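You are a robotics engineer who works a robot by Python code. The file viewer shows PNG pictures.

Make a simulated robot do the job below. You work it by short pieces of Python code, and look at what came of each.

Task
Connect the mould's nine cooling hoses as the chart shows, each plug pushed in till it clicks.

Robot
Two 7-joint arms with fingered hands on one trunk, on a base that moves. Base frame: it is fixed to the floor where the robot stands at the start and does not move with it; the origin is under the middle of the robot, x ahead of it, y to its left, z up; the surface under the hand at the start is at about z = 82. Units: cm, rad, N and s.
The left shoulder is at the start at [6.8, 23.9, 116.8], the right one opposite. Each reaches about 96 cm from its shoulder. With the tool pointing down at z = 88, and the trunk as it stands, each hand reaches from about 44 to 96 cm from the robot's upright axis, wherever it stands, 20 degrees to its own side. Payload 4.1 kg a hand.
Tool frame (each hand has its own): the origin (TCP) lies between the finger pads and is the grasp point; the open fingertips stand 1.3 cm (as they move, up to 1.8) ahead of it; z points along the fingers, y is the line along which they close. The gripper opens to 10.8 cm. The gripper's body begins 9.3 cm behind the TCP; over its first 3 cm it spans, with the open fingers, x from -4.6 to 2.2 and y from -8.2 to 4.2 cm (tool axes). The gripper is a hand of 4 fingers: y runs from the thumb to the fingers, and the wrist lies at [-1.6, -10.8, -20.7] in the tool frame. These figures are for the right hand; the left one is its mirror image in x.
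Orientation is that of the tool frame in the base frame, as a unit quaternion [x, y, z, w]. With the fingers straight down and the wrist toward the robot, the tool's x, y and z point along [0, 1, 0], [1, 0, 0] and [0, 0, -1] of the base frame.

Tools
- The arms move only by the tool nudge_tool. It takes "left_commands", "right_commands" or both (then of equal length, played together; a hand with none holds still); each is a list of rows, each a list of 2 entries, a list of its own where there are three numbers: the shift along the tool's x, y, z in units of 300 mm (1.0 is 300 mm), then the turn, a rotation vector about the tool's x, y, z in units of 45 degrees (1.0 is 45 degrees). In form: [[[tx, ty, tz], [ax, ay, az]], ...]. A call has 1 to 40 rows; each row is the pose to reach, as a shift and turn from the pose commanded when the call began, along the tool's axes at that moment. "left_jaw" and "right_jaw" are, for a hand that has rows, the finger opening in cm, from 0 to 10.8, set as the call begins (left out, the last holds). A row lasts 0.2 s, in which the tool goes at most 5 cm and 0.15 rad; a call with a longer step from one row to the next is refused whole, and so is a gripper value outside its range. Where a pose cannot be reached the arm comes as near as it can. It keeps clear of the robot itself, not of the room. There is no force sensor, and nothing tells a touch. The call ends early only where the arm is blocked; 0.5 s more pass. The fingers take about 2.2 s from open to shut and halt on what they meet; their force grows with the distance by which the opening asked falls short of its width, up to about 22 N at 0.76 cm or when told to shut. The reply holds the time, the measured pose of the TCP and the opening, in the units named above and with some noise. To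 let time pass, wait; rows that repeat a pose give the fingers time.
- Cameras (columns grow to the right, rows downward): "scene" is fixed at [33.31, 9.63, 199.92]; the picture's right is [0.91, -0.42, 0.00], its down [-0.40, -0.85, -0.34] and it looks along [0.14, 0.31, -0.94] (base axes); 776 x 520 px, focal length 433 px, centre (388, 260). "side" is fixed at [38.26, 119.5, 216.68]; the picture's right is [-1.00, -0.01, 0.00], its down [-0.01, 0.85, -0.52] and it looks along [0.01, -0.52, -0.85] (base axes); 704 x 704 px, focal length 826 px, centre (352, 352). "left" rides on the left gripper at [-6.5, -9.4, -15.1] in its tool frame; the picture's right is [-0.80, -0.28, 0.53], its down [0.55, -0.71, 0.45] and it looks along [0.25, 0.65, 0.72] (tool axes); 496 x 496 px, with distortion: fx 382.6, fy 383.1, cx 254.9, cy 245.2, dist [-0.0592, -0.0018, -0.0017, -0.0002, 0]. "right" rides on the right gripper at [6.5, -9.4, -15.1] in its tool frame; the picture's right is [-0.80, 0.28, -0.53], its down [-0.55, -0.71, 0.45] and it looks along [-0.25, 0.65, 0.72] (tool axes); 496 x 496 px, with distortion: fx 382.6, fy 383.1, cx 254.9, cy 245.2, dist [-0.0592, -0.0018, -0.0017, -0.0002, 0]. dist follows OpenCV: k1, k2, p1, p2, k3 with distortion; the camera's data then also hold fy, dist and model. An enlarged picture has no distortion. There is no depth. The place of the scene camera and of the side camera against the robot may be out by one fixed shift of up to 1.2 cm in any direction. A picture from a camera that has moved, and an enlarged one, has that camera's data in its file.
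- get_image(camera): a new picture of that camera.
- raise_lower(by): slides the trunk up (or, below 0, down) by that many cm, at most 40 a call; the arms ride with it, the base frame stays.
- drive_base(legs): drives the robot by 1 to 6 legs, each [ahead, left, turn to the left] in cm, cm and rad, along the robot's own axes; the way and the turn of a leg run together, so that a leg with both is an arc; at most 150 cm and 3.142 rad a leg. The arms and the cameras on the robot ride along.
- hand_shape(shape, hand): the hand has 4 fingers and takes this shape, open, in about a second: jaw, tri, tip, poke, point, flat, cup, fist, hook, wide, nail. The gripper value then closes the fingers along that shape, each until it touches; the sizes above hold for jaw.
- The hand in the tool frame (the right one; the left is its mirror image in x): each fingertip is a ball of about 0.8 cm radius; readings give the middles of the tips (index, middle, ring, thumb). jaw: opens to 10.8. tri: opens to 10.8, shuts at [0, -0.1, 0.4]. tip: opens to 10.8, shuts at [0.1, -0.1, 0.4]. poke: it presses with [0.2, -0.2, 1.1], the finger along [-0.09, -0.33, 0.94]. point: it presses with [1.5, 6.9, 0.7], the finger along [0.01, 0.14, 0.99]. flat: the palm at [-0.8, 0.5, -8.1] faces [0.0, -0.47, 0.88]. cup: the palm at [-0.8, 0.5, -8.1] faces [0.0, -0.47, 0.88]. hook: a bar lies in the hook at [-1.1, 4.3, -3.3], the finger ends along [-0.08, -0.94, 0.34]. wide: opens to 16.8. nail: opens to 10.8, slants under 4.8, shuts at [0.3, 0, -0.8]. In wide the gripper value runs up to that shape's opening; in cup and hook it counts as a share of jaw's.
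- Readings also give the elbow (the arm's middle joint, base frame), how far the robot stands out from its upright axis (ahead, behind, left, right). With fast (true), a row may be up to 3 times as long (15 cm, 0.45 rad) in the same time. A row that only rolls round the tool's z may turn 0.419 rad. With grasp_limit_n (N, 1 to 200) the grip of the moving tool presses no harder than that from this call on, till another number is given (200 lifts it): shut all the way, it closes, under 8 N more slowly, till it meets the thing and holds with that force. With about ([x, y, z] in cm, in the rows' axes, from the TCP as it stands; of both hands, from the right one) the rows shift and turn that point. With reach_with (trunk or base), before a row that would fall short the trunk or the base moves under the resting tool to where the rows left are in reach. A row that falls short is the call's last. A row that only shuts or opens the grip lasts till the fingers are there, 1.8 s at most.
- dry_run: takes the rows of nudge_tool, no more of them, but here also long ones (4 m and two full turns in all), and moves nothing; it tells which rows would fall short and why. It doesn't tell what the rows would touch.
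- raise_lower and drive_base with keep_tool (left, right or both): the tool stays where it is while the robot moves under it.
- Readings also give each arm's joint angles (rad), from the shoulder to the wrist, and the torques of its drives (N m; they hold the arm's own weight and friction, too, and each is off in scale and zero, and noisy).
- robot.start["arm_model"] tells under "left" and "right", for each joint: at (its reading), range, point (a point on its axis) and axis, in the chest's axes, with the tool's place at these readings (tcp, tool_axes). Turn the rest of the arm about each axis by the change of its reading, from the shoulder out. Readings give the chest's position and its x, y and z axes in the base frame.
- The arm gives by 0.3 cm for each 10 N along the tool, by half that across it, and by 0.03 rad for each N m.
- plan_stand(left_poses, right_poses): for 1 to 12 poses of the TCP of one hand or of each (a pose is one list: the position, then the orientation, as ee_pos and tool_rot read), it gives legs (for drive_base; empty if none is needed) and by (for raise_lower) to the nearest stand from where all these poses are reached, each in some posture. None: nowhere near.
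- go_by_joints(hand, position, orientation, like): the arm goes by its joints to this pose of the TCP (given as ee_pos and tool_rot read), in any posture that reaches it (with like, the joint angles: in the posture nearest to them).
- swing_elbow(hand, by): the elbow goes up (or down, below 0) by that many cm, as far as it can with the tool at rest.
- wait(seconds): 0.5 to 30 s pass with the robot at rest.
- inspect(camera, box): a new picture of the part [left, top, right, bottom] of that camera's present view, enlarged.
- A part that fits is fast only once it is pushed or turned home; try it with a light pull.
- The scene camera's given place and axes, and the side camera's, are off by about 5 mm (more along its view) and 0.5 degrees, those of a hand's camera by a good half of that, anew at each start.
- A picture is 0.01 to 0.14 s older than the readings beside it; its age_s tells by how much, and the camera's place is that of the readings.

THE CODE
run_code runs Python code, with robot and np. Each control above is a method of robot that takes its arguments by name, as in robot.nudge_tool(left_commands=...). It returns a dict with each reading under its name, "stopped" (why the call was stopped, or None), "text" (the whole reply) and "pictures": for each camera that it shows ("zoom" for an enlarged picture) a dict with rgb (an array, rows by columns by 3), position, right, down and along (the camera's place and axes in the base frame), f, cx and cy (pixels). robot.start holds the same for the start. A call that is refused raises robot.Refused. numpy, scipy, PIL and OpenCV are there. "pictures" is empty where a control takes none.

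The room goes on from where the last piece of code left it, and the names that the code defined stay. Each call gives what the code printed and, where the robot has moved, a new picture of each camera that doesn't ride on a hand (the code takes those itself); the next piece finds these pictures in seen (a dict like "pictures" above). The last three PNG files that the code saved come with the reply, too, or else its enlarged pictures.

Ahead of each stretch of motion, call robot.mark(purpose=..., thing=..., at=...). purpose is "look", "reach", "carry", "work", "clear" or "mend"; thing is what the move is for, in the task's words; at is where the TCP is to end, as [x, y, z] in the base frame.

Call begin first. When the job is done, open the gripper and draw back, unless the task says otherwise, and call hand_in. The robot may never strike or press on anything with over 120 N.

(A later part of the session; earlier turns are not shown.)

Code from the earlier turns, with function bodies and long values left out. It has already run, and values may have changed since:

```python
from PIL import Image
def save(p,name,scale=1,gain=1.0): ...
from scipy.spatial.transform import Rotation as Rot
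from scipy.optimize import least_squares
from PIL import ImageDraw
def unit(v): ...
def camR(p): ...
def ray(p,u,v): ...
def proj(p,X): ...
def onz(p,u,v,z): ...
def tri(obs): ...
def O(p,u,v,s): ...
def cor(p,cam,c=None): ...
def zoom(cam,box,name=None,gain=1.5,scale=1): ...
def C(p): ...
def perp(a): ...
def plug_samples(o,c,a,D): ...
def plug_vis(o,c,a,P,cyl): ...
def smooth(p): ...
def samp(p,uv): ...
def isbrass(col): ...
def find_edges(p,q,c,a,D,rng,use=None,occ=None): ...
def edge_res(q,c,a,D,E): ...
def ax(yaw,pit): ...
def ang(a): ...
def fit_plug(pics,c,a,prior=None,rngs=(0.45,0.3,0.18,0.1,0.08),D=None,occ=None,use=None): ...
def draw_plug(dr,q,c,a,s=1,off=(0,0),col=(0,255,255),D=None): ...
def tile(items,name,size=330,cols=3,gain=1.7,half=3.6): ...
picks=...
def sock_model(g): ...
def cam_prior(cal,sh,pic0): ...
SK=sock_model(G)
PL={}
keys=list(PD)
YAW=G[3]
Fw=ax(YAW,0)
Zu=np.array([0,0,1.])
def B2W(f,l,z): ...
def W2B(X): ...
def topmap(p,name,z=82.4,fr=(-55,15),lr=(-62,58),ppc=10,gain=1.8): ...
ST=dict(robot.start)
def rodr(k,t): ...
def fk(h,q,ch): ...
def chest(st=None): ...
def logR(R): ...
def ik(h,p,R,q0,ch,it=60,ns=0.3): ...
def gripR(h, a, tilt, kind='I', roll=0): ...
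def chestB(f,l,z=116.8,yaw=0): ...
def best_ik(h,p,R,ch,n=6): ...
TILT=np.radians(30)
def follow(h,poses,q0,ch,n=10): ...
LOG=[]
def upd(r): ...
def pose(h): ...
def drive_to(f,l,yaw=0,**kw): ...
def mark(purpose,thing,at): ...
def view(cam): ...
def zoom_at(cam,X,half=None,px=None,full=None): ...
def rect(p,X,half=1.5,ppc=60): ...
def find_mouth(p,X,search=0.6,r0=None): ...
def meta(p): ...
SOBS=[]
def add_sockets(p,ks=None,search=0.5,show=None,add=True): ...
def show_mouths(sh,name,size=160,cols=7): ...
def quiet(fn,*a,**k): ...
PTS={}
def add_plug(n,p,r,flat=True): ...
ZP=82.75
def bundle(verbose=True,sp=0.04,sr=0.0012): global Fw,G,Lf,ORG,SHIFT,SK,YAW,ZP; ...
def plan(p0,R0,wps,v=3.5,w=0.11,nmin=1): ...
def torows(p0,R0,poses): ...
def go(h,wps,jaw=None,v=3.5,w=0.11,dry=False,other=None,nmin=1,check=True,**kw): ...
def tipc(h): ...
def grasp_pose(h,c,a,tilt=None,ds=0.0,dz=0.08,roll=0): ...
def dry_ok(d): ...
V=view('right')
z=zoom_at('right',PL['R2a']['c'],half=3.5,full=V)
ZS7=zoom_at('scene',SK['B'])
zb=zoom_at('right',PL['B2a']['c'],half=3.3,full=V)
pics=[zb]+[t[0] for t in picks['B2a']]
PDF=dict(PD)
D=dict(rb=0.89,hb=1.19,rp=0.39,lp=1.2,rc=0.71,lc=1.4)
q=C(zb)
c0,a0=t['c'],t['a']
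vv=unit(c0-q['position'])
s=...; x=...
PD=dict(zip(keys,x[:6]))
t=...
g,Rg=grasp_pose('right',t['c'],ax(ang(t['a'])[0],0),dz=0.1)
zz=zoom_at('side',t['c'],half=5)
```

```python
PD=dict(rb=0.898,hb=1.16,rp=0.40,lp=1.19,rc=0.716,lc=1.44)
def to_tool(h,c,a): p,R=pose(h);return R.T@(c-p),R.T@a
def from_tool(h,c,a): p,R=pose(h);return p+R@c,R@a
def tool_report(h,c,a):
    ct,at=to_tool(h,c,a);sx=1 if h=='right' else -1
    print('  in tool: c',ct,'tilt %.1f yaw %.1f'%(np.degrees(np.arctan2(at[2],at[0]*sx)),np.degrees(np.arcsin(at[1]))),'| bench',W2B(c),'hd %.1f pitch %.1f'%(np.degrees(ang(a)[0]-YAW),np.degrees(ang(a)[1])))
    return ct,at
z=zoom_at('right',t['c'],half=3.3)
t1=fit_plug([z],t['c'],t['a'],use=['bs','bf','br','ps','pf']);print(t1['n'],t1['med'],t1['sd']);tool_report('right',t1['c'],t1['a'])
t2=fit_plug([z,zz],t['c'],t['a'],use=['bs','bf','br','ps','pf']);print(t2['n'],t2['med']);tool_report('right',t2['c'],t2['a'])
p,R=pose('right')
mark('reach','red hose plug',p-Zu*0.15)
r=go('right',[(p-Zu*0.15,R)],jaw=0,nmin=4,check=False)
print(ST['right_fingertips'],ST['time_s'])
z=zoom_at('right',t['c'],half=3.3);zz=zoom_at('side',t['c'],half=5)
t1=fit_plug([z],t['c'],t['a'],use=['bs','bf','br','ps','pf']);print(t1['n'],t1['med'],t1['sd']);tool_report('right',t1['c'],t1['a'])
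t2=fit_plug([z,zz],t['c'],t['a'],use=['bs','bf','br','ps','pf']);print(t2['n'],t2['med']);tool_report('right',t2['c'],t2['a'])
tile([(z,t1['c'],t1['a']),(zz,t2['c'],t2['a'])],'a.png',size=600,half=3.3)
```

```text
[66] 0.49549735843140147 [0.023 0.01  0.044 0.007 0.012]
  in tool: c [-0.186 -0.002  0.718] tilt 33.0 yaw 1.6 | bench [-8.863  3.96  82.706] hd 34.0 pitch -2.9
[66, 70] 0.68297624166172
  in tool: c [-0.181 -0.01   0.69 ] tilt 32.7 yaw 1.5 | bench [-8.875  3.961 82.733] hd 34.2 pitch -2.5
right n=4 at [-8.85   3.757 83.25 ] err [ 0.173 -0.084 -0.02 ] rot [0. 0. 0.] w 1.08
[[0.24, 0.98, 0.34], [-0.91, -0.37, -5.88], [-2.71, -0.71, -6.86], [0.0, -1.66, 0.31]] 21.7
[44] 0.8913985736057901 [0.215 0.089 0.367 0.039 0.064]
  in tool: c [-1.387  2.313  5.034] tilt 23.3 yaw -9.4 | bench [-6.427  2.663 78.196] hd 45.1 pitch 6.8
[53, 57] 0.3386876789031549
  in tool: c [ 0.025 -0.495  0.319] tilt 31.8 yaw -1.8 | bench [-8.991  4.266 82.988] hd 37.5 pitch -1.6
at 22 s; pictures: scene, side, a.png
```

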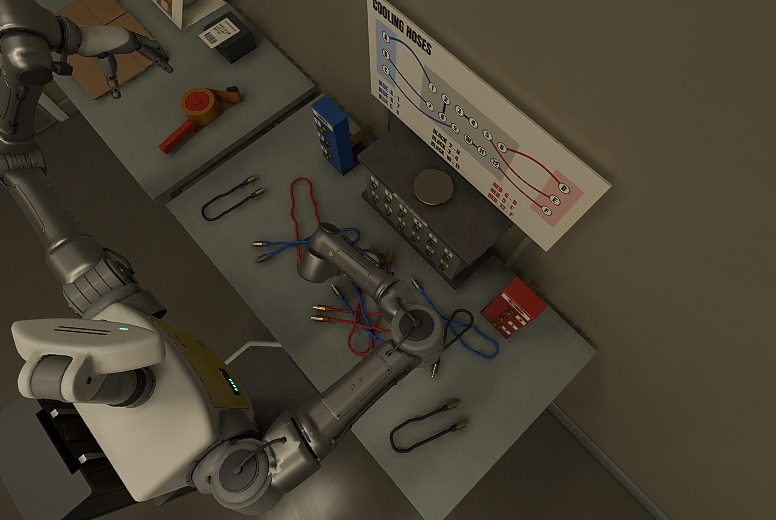

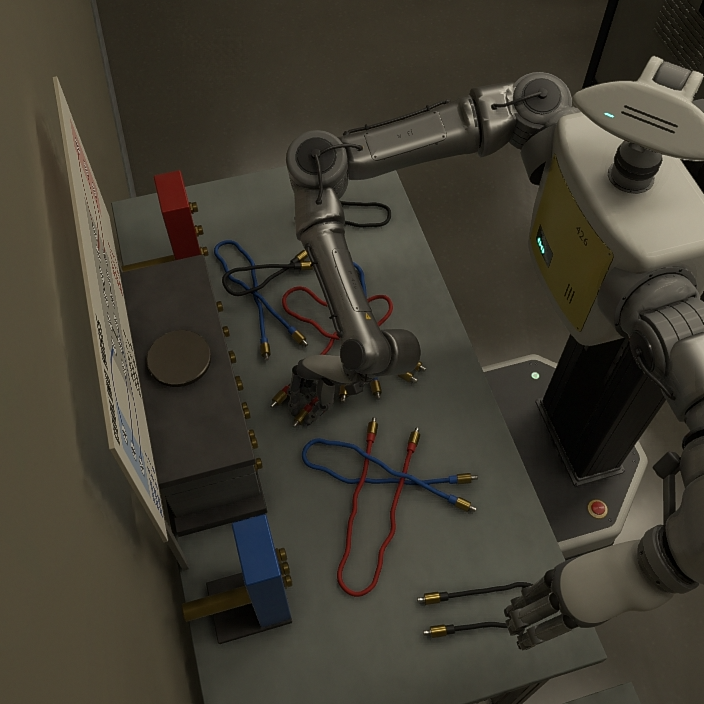

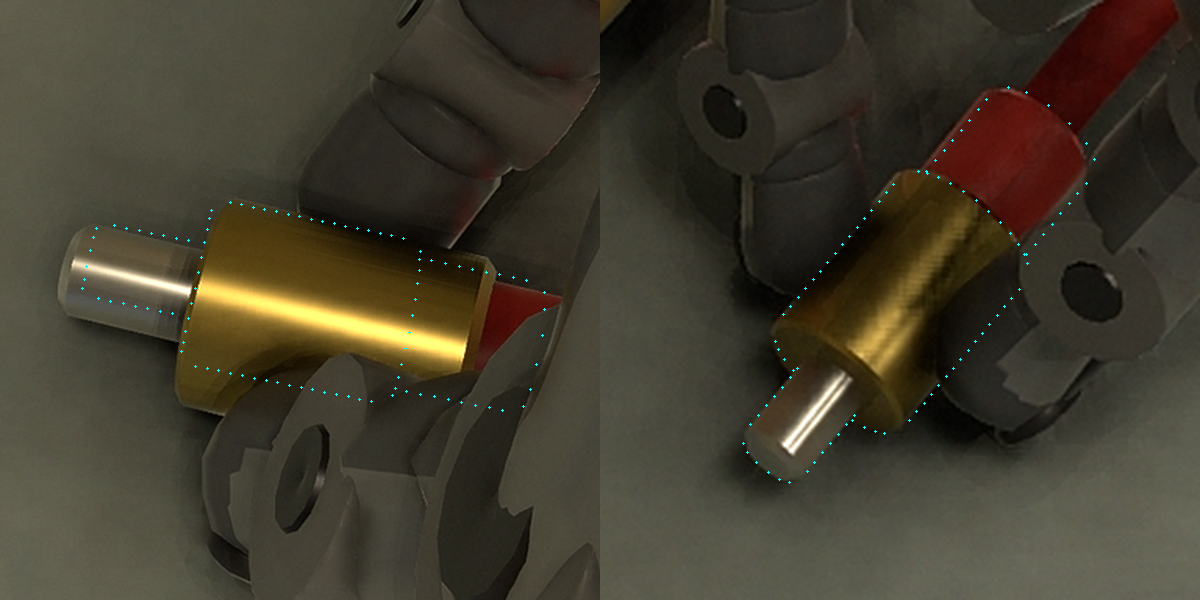

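```python
def tips(h): f=np.array(ST[h+'_fingertips']);return f[0],f[3]
def thumb_occ(h):
    p,R=pose(h);th=tips(h)[1];sx=1 if h=='right' else -1
    cs=[(th,0.95),(th+[0,-0.25,-0.8],1.05),(th+[0,-0.55,-1.6],1.2),(th+[-0.1*sx,-0.9,-2.6],1.2),(th+[-0.2*sx,-1.3,-3.8],1.35),(th+[-0.4*sx,-1.8,-5.2],1.7),(th+[-0.5*sx,-2.0,-7],2.2)]
    cs=[(p+R@c,r) for c,r in cs]
    def occ(o,P):
        V=o-P;V/=np.linalg.norm(V,axis=1)[:,None];hid=np.zeros(len(P),bool)
        for c,r in cs:
            t=np.clip(((c-P)*V).sum(1),0,None);hid|=np.linalg.norm(P+V*t[:,None]-c,axis=1)<r
        return hid
    return occ
HELD={}
def measure_held(h,extra=(),name='a.png',init=None,sy=0.12,show=True):
    i,th=tips(h);mid=(i+th)/2;sx=1 if h=='right' else -1;p,R=pose(h)
    if init is None: init=HELD.get(h) or (mid+[-0.1*sx,-0.1,0.05],np.array([np.cos(TILT)*sx,0,np.sin(TILT)]))
    c,a=from_tool(h,*init);z=zoom_at(h,c+a*0.3,half=3.3);occ=thumb_occ(h)
    y0=mid[1]+YOFF[h]
    pr=lambda c,a:np.array([((R.T@(c-p))[1]-y0)/sy])
    best=None
    for dx,dz,dt in((0,0,0),(0.4,0,0),(-0.4,0,0),(0,0.5,0),(0,-0.5,0),(0,0,0.2),(0,0,-0.2)):
        t=fit_plug([z],c+a*dx+np.cross(a,R[:,1])*dz,rodr(R[:,1],dt)@a,prior=pr,use=['bs','bf','br','ps','pf'],occ=occ,rngs=(0.4,0.25,0.15,0.08,0.05))
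        E=t['Es'][0];res=np.abs(edge_res(C(z),t['c'],t['a'],PD,E)/E['w'][E['ok']]);t['inl']=int((res<1.0).sum())
        if best is None or t['inl']>best['inl']: best=t
        if t['inl']>=40: break
    t=best;print('  held fit: inliers',t['inl'],'of',t['n'],'med %.2f'%t['med'],'sd',t['sd'],'tips mid',mid,'w',ST[h+'_gripper_width'])
    HELD[h]=tool_report(h,t['c'],t['a']);items=[(z,t['c'],t['a'])]
    for cam in extra:
        zz=zoom_at(cam,t['c']+t['a'],half=4);items.append((zz,t['c'],t['a']))
    if show: tile(items,name,size=520 if len(items)<3 else 420,half=3.6)
    t['pics']=[it[0] for it in items]
    return t
YOFF={'left':-0.1,'right':-0.1}
def hd(deg,pit=0): return ax(YAW+np.radians(deg),np.radians(pit))
def wp(h,f,l,z,deg,tilt=None,roll=0,pit=0): return B2W(f,l,z),gripR(h,hd(deg,pit),TILT if tilt is None else np.radians(tilt),roll=np.radians(roll))
t=measure_held('right')
mark('carry','red hose',B2W(-17,12,86))
r=go('right',[wp('right',-9.5,4.8,85,38),wp('right',-12.5,9,85.3,48),wp('right',-17,12,86,60)],v=2.5)
t=measure_held('right',extra=['side'],name='b.png')
zoom('side',[255,290,445,480],'c.png',scale=1.4)
```

```text
held fit: inliers 39 of [49] med 0.41 sd [0.044 0.018 0.078 0.007 0.014] tips mid [ 0.12  -0.34   0.325] w 1.08
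  in tool: c [ 0.019 -0.49   0.326] tilt 32.3 yaw -1.8 | bench [-8.989  4.261 82.979] hd 37.5 pitch -2.1
right n=8 at [-17.066  12.044  85.7  ] err [-0.066  0.044 -0.3  ] rot [-0.001  0.    -0.006] w 1.15
  held fit: inliers 38 of [50] med 0.36 sd [0.038 0.005 0.064 0.006 0.012] tips mid [ 0.025 -0.375  0.36 ] w 1.15
  in tool: c [-0.138 -0.395  0.471] tilt 31.6 yaw -1.3 | bench [-17.348  12.344  85.223] hd 61.0 pitch -1.6
at 24 s; pictures: scene, side, a.png, b.png, c.png
```

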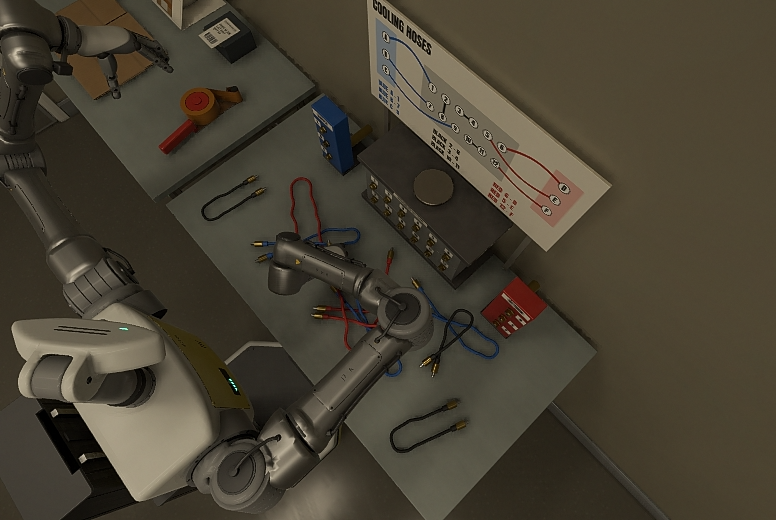

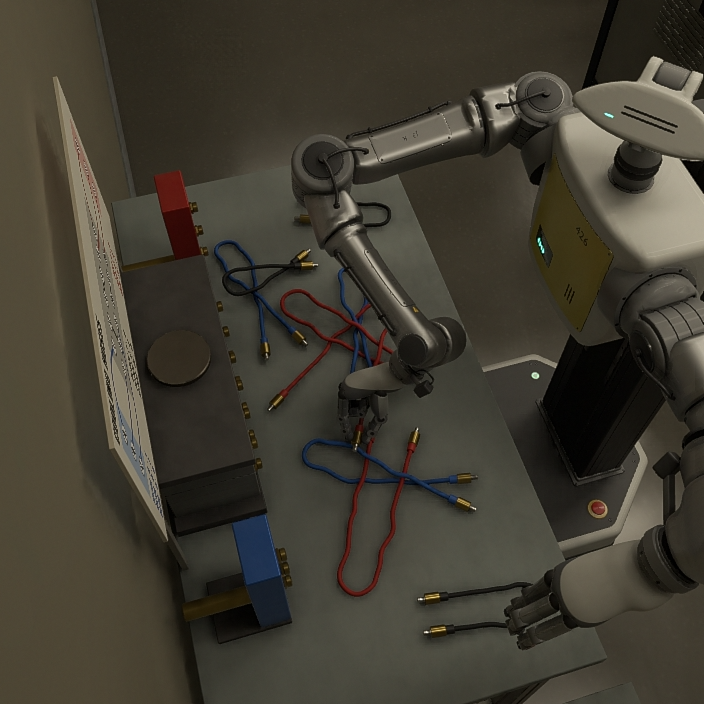

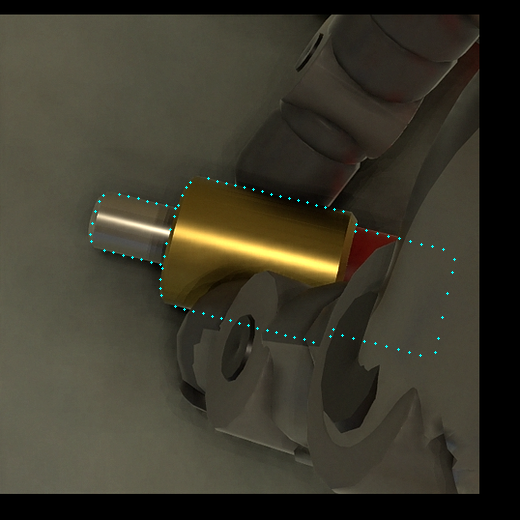

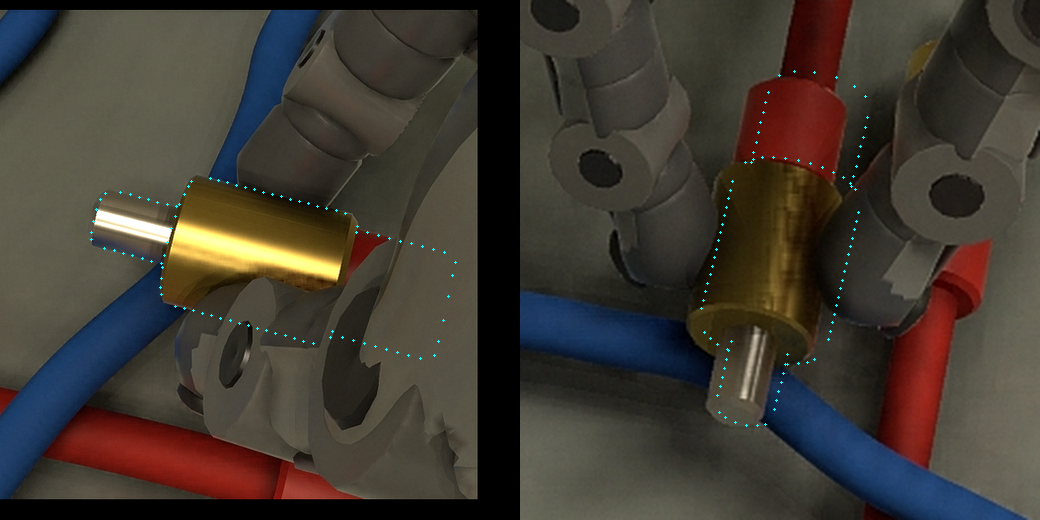

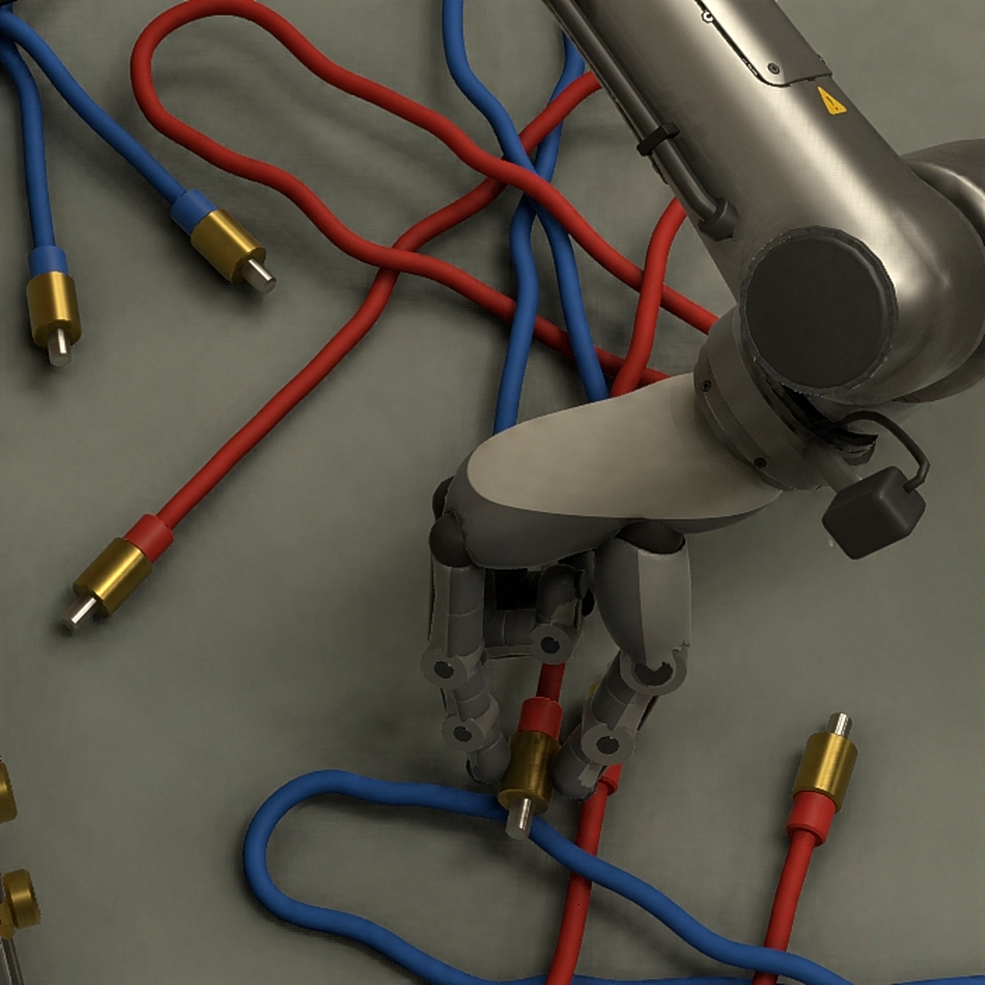

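```python
zoom('scene',[290,240,440,340],'a.png',scale=1.5,gain=2)
save(view('right'),'b.png',2,1.6)
```

```text
at 24 s; pictures: a.png, b.png
```

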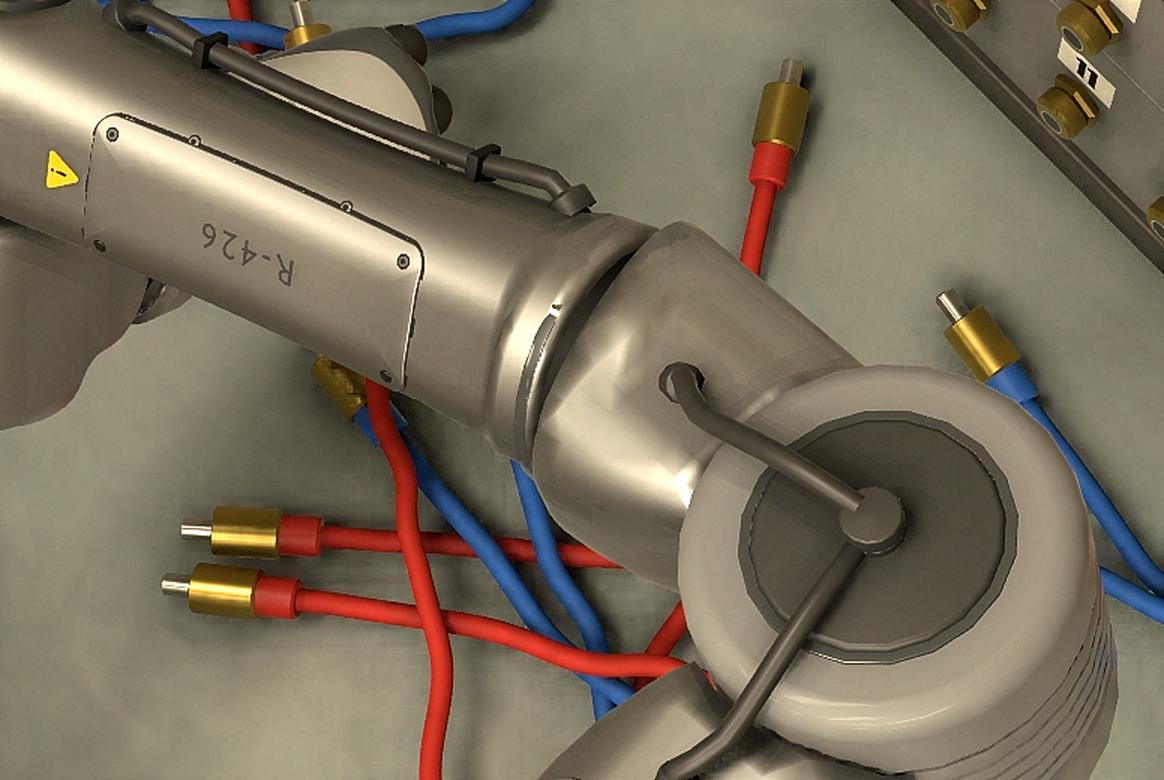

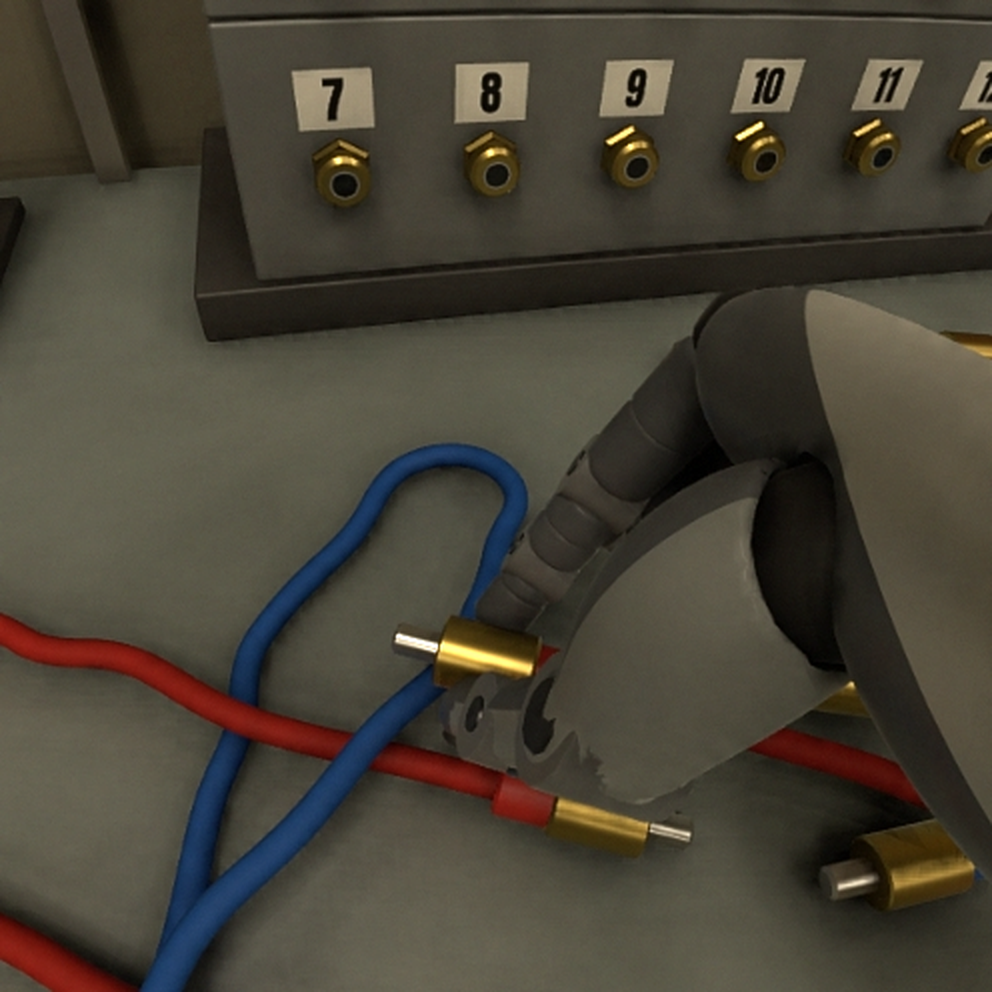

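```python
RING=0.478
V=view('right')
for k in('7','8','9','10','11'): add_sockets(zoom_at('right',SK[k],full=V),[k],search=0.5)
bundle()
TIPL=PD['hb']+PD['lp']
def insert_pose(h,k,gap,roll=0,S=None,held=None):
    # tool pose that puts the held plug on the socket's axis, its pin tip `gap` cm short of the mouth
    ct,at=held or HELD[h];S=SK[k] if S is None else S
    R=gripR(h,Fw,TILT,roll=np.radians(roll));v=np.cross(R@at,Fw);s=np.linalg.norm(v)
    if s>1e-9: R=rodr(v/s,np.arctan2(s,(R@at)@Fw))@R
    return S-Fw*(gap+TIPL)-R@ct,R
pp=insert_pose('right','F',2.0)
mark('carry','red hose to socket F',pp[0])
r=go('right',[wp('right',-15.5,5,94,48),wp('right',-12.5,-12,97,15),wp('right',-9,-29,93,-3),pp])
V=view('right');save(V,'a.png',2,1.6)
t=measure_held('right',extra=['side','scene'],name='b.png')
topmap(zoom('side',[150,130,620,700]),'c.png');
```

```text
right 7 dl,dz [ 0.068 -0.16 ] r 0.483 sc 1.18 n 48 rms 0.002 ok
  right 8 dl,dz [ 0.039 -0.154] r 0.483 sc 1.21 n 48 rms 0.002 ok
  right 9 dl,dz [ 0.027 -0.14 ] r 0.482 sc 1.25 n 48 rms 0.002 ok
  right 10 dl,dz [ 0.018 -0.13 ] r 0.482 sc 1.17 n 48 rms 0.002 ok
  right 11 dl,dz [ 0.025 -0.117] r 0.481 sc 1.24 n 48 rms 0.002 ok
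scene [-0.405  0.643 -0.531] [-10.493   5.92    7.872] sd [0.146 0.11  0.147] res 0.23
side [ 0.193 -0.576  0.09 ] [2.581 4.14  0.065] sd [0.225 0.218 0.174] res 0.43
left [ 0.332  0.019 -0.275] [ 0.496  0.716 -4.445] sd [0.089 0.077 0.158] res 0.28
right [ 0.039 -0.003 -0.09 ] [-5.134 -3.37  -0.896] sd [0.058 0.057 0.166] res 0.40
G [ 57.282  49.059  96.94    0.294   5.512   8.011  47.406  81.669 100.948  67.154  16.447 100.956   6.513] sd [0.108 0.062 0.147 0.001] ZP 82.88 stops rms [0.008 0.033 0.021 1.072 0.348 1.172]
right n=18 at [ -4.617 -34.398  88.66 ] err [-0.118  0.067  0.256] rot [-0.001  0.001 -0.003] w 0.0
  held fit: inliers 11 of [15] med 0.29 sd [0.07  0.1   0.192 0.023 0.02 ] tips mid [ 0.135 -0.345  0.415] w 0.0
  in tool: c [-0.235 -0.442 -0.605] tilt 51.9 yaw -5.1 | bench [ -5.121 -33.943  89.053] hd 3.9 pitch -20.3
at 29 s; pictures: scene, side, a.png, b.png, c.png
```

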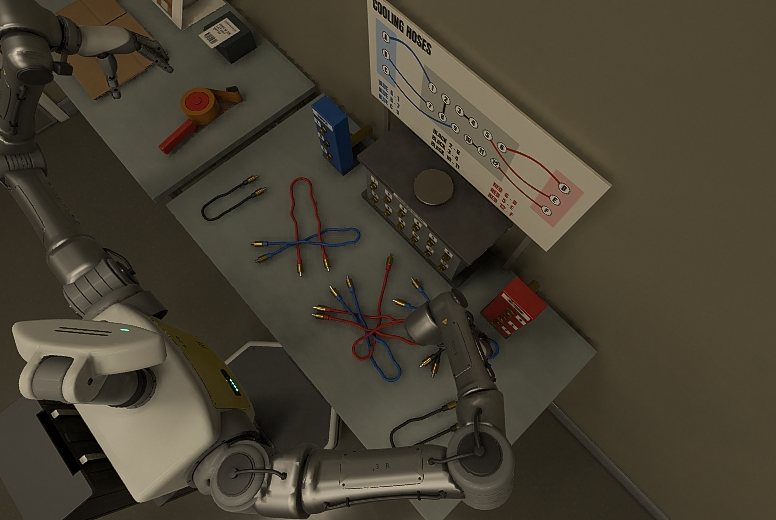

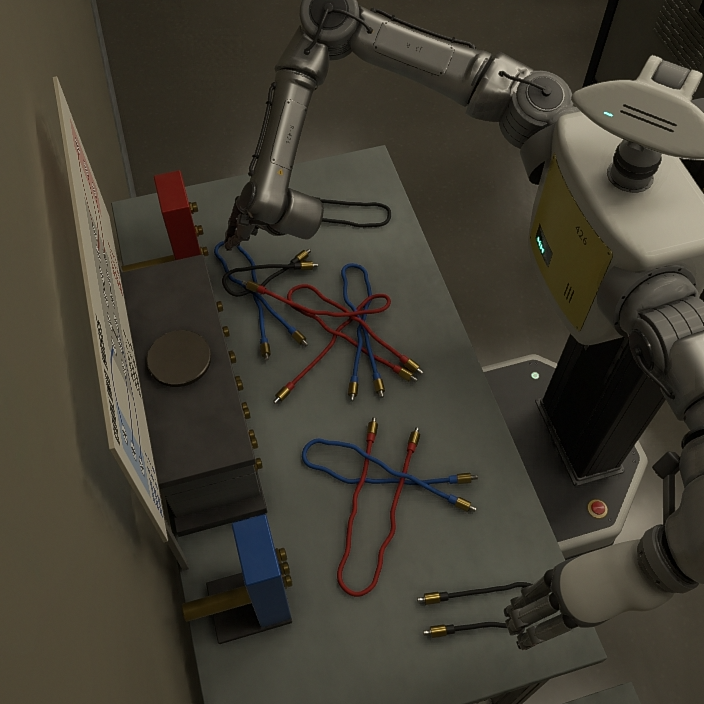

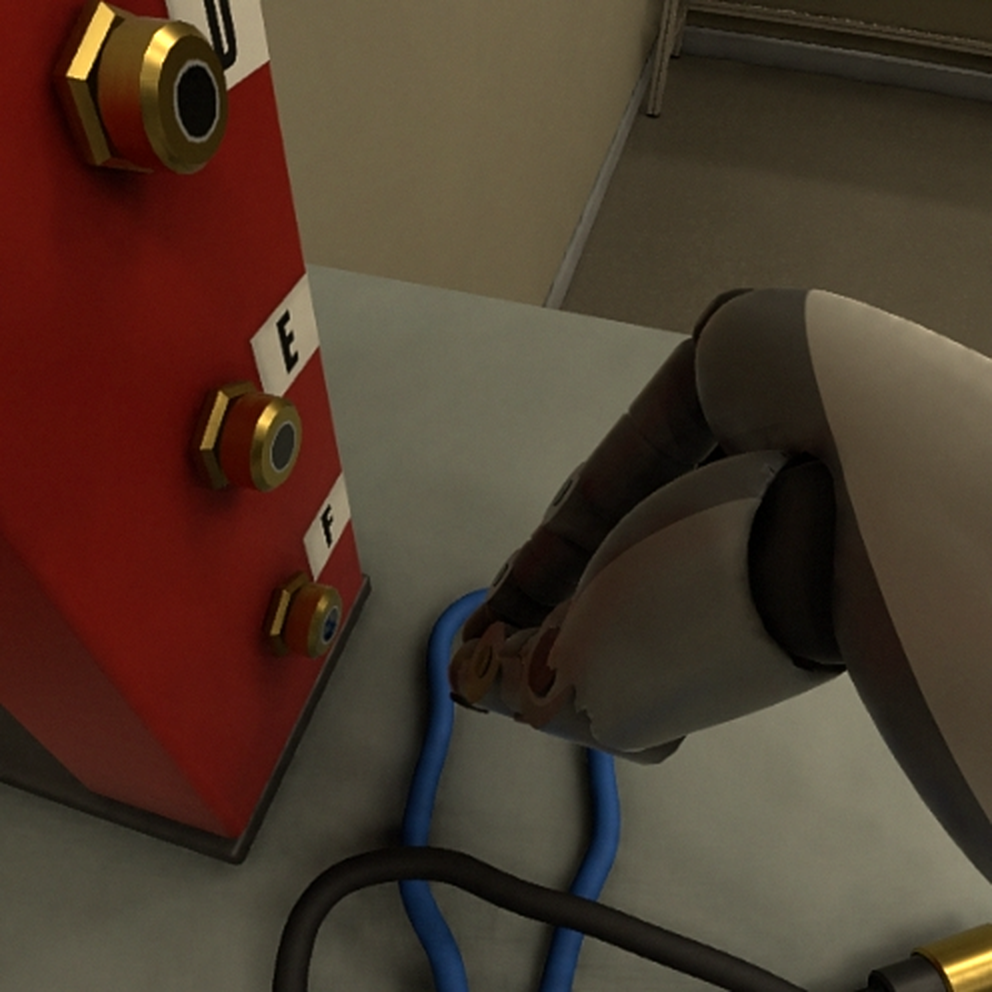

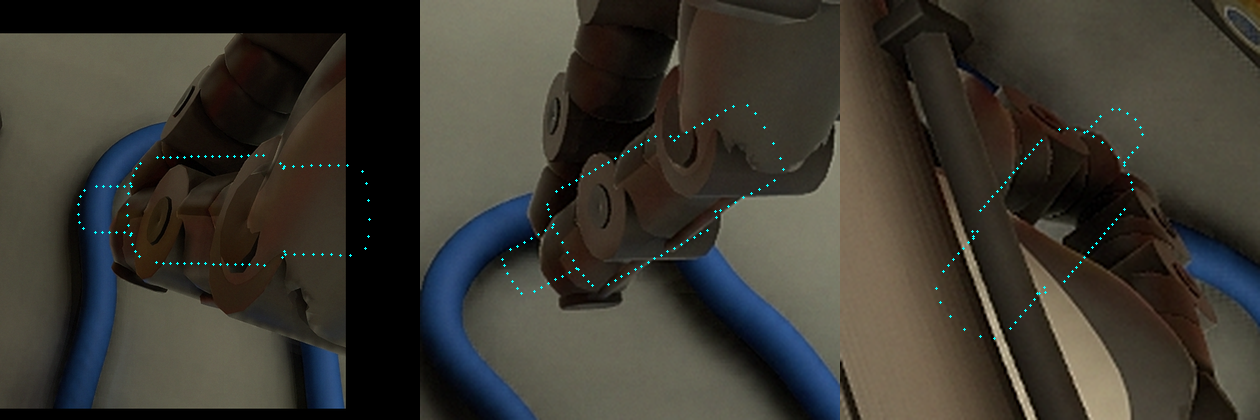

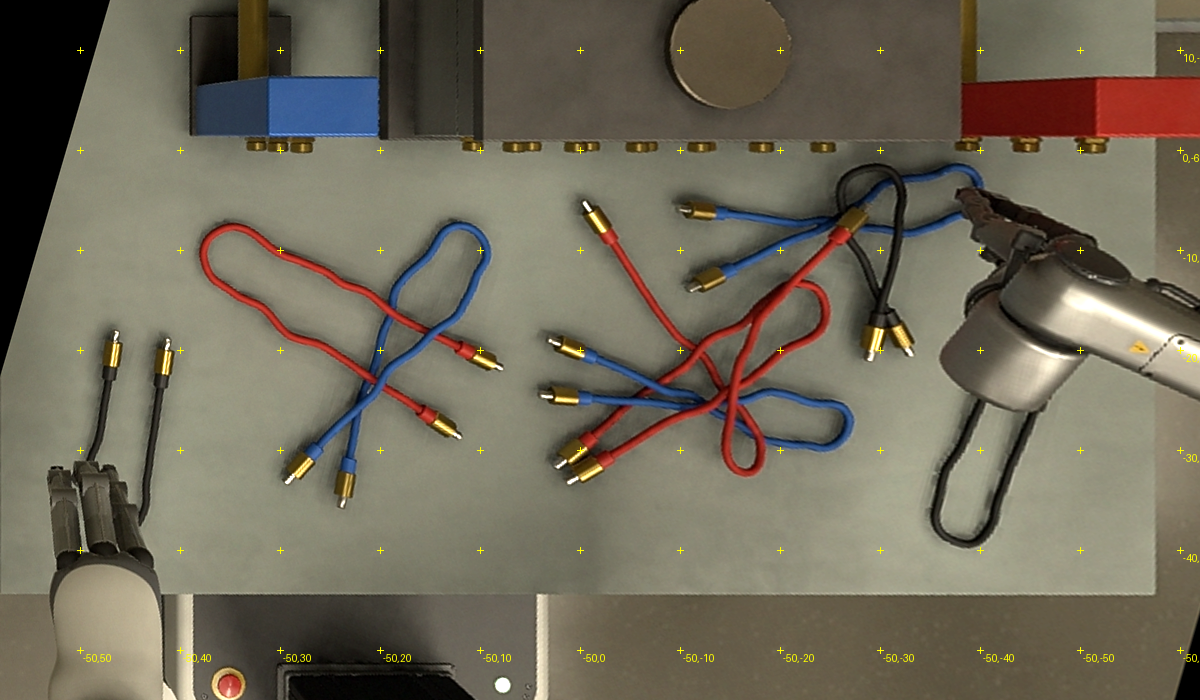

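```python
for i,L in enumerate(LOG): print(i,L['time_s'],L['right_ee_pos'],L['right_gripper_width'],L['right_fingertips'][0],L['right_fingertips'][3],L['right_joint torques'])
L=LOG[4];p=np.array(L['right_ee_pos']);R=Rot.from_quat(L['right_tool_rot']).as_matrix()
def draw_tips(z,p,R,ft,c,size=640,half=3.6):
    q=C(z);uv=proj(q,c);k=q['f']/((c-q['position'])@q['along']);h=half*k;b=[int(uv[0]-h),int(uv[1]-h)];n=int(2*h)
    im=Image.fromarray(np.clip(z['rgb']*2.6,0,255).astype(np.uint8)).crop([b[0],b[1],b[0]+n,b[1]+n]).resize((size,size),Image.LANCZOS);dr=ImageDraw.Draw(im)
    for f_ in ft:
        X=p+R@np.array(f_);u,v=(proj(q,X)-b)*size/n;r=0.8*q['f']/((X-q['position'])@q['along'])*size/n
        dr.ellipse([u-r,v-r,u+r,v+r],outline=(0,255,0));dr.ellipse([u-2,v-2,u+2,v+2],fill=(0,255,0))
    return im
W=Image.new('RGB',(1280,640));W.paste(draw_tips(z,p,R,L['right_fingertips'],p),(0,0));W.paste(draw_tips(zz,p,R,L['right_fingertips'],p),(640,0));W.save('a.png')
p,R=pose('right');W=Image.new('RGB',(1280,640))
W.paste(draw_tips(zoom_at('right',p,half=4),p,R,ST['right_fingertips'],p),(0,0));W.paste(draw_tips(zoom_at('side',p,half=4),p,R,ST['right_fingertips'],p),(640,0));W.save('b.png')
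zoom('side',[215,235,405,425],'c.png',scale=1.5,gain=1.8)
```

```text
0 2.9 [42.16, 54.22, 123.73] 10.77 [0.94, 6.13, 0.46] [-0.65, -6.12, 0.23] [28.81, 9.66, 7.92, 0.62, -0.02, -0.43, 0.18]
1 3.8 [42.16, 54.39, 123.6] 9.99 [0.11, 6.11, 0.36] [-0.65, -6.12, 0.23] [29.51, 9.25, 7.79, 0.62, 0.02, -0.41, 0.14]
2 18.2 [47.11, 49.68, 88.29] 3.55 [0.03, 2.63, 0.32] [-0.2, -2.64, 0.31] [30.99, 7.91, 8.32, 3.6, -0.04, 0.34, 0.11]
3 19.6 [47.53, 50.1, 83.42] 3.56 [0.03, 2.63, 0.32] [-0.2, -2.64, 0.31] [27.58, 6.92, 7.12, 3.64, 0.24, 0.3, -0.06]
4 21.7 [47.72, 50.07, 83.25] 1.08 [0.24, 0.98, 0.34] [0.0, -1.66, 0.31] [26.25, 6.83, 5.94, 3.92, 0.62, 0.57, -0.11]
5 23.7 [37.46, 55.63, 85.7] 1.15 [0.07, 1.02, 0.45] [-0.02, -1.77, 0.27] [28.8, 7.34, 8.23, 3.85, -0.29, 0.27, 0.12]
6 27.8 [62.84, 14.8, 88.66] 0.0 [0.12, 0.19, 0.38] [0.15, -0.88, 0.45] [29.96, 7.58, 7.4, 2.28, -0.19, 0.6, 0.15]
at 29 s; pictures: a.png, b.png, c.png
```

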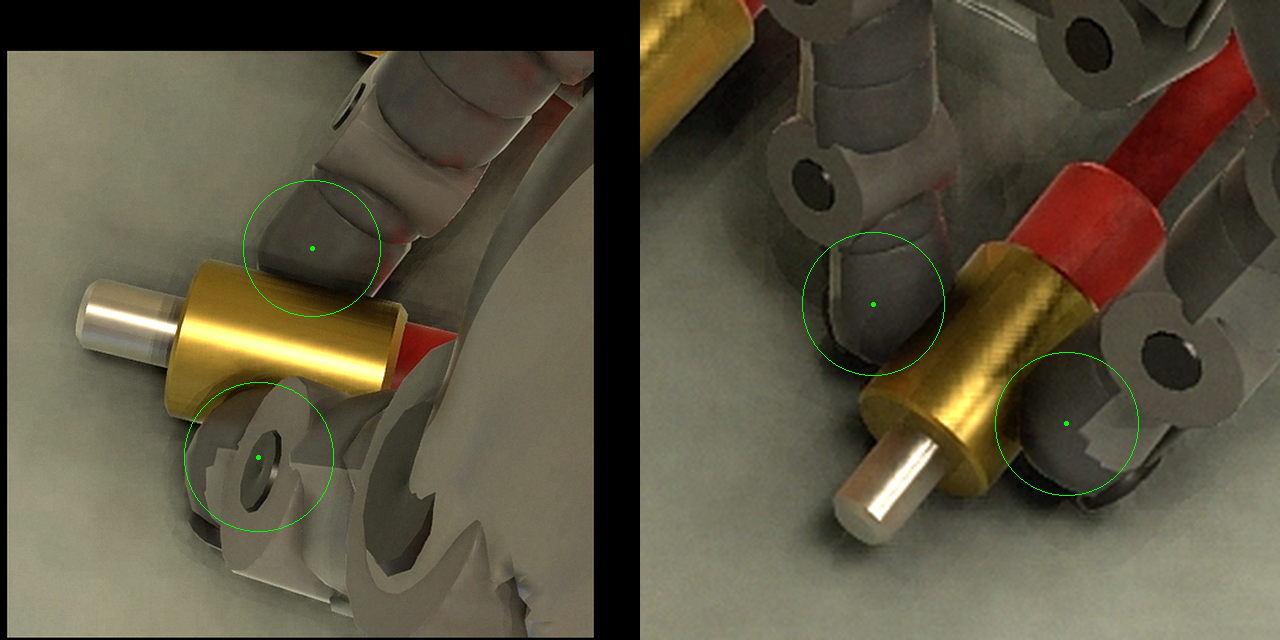

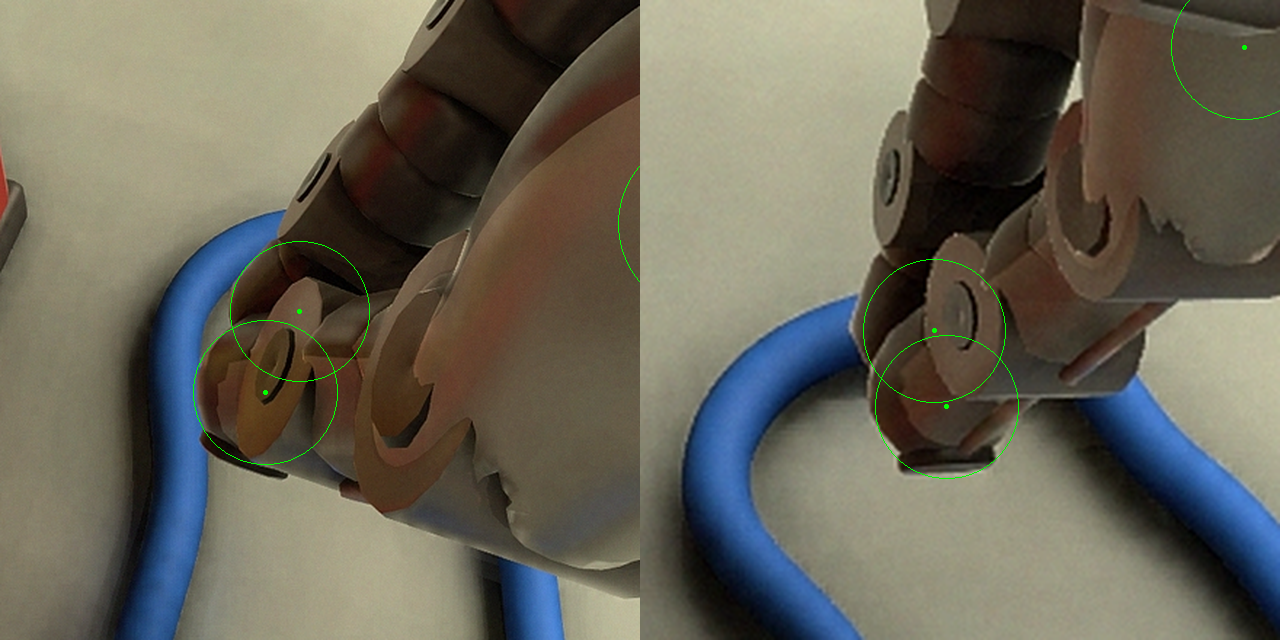

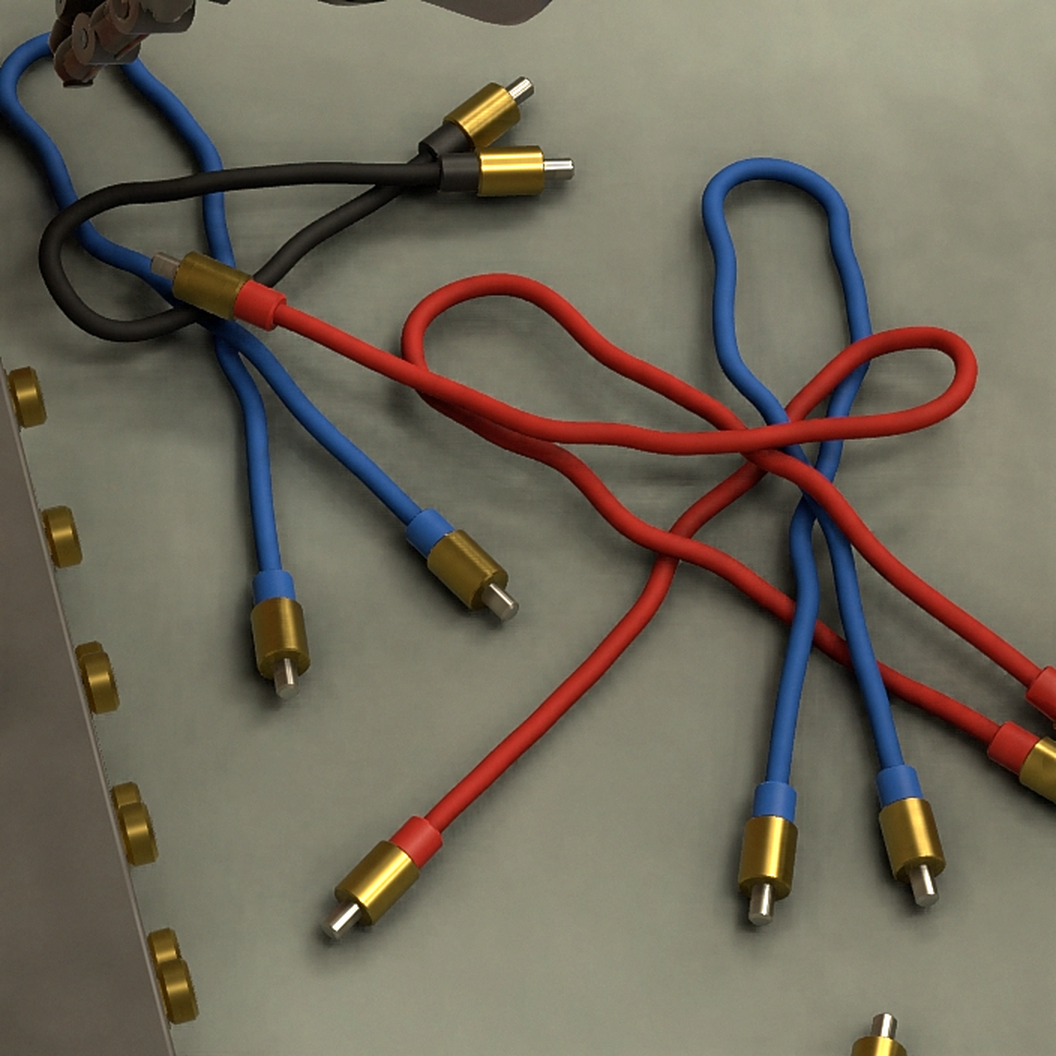

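```python
def locate(f,l,deg,cams=('side','scene'),z=None,sz=0.2,name=None,label=''):
    z=z or ZP;c=B2W(f,l,z);a=hd(deg);pics=[zoom_at(k,c,half=4) for k in cams];best=None
    for dc in([0,0],[.6,0],[-.6,0],[0,.6],[0,-.6]):
        t=fit_plug(pics,c+np.r_[dc,0],a,prior=lambda c,a:np.array([(c[2]-z)/sz,a[2]/0.08]),rngs=(0.7,0.45,0.3,0.18,0.1),D=PDF)
        t['inl']=sum(int((np.abs(edge_res(C(p),t['c'],t['a'],PDF,E)/E['w'][E['ok']])<0.8).sum()) for p,E in zip(pics,t['Es']))
        if best is None or t['inl']>best['inl']: best=t
        if t['inl']>60*len(cams): break
    t=best;t['pics']=pics
    print(label,W2B(t['c']),'hd %.1f pitch %.1f'%(np.degrees(ang(t['a'])[0]-YAW),np.degrees(ang(t['a'])[1])),'inl',t['inl'],t['n'])
    if name: tile([(p,t['c'],t['a']) for p in pics],name,size=400,half=4)
    return t
def pre_pose(h,c,a,tilt=None,back=3.8,up=4.5,roll=0):
    g,R=grasp_pose(h,c,a,tilt,roll=roll);return g-a*back+Zu*up,R
def flat(a): return ax(ang(a)[0],0)
def see_plug(h,t,name='a.png',sz=0.15,z=None):
    z0=z or t['c'][2];zm=zoom_at(h,t['c'],half=3.6);occ=thumb_occ(h);best=None
    for dc in([0,0],[.4,0],[-.4,0],[0,.4],[0,-.4]):
        r=fit_plug([zm],t['c']+np.r_[dc,0],t['a'],prior=lambda c,a:np.array([(c[2]-z0)/sz,(a[2]-t['a'][2])/0.05]),occ=occ,rngs=(0.45,0.3,0.18,0.1,0.06))
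        E=r['Es'][0];r['inl']=int((np.abs(edge_res(C(zm),r['c'],r['a'],PD,E)/E['w'][E['ok']])<1.0).sum())
        if best is None or r['inl']>best['inl']: best=r
        if r['inl']>65: break
    r=best;print('  seen: moved',W2B(r['c'])-W2B(t['c']),'inl',r['inl'],r['n'],'sd',r['sd'][:3]);tool_report(h,r['c'],r['a'])
    if name: tile([(zm,r['c'],r['a'])],name,size=520)
    return r
T=locate(-19.5,1.6,70,name='b.png',label='B2a')
pp=pre_pose('right',T['c'],flat(T['a']))
mark('reach','blue hose plug',T['c'])
r=go('right',[wp('right',-10,-28,93,12),wp('right',-18,-10,93,52),pp],jaw=3.6)
T2=see_plug('right',T)
```

```text
B2a [-19.63    1.326  82.833] hd 66.6 pitch -1.4 inl 124 [91, 83]
right n=14 at [-21.232  -2.404  87.63 ] err [ 0.009 -0.001 -0.036] rot [ 0.002 -0.005  0.007] w 3.55
  seen: moved [ 0.025 -0.013 -0.199] inl 67 [80] sd [0.024 0.017 0.051]
  in tool: c [1.001 0.022 6.358] tilt 32.4 yaw 0.1 | bench [-19.606   1.313  82.634] hd 66.9 pitch -2.2
at 32 s; pictures: scene, side, b.png, a.png
```

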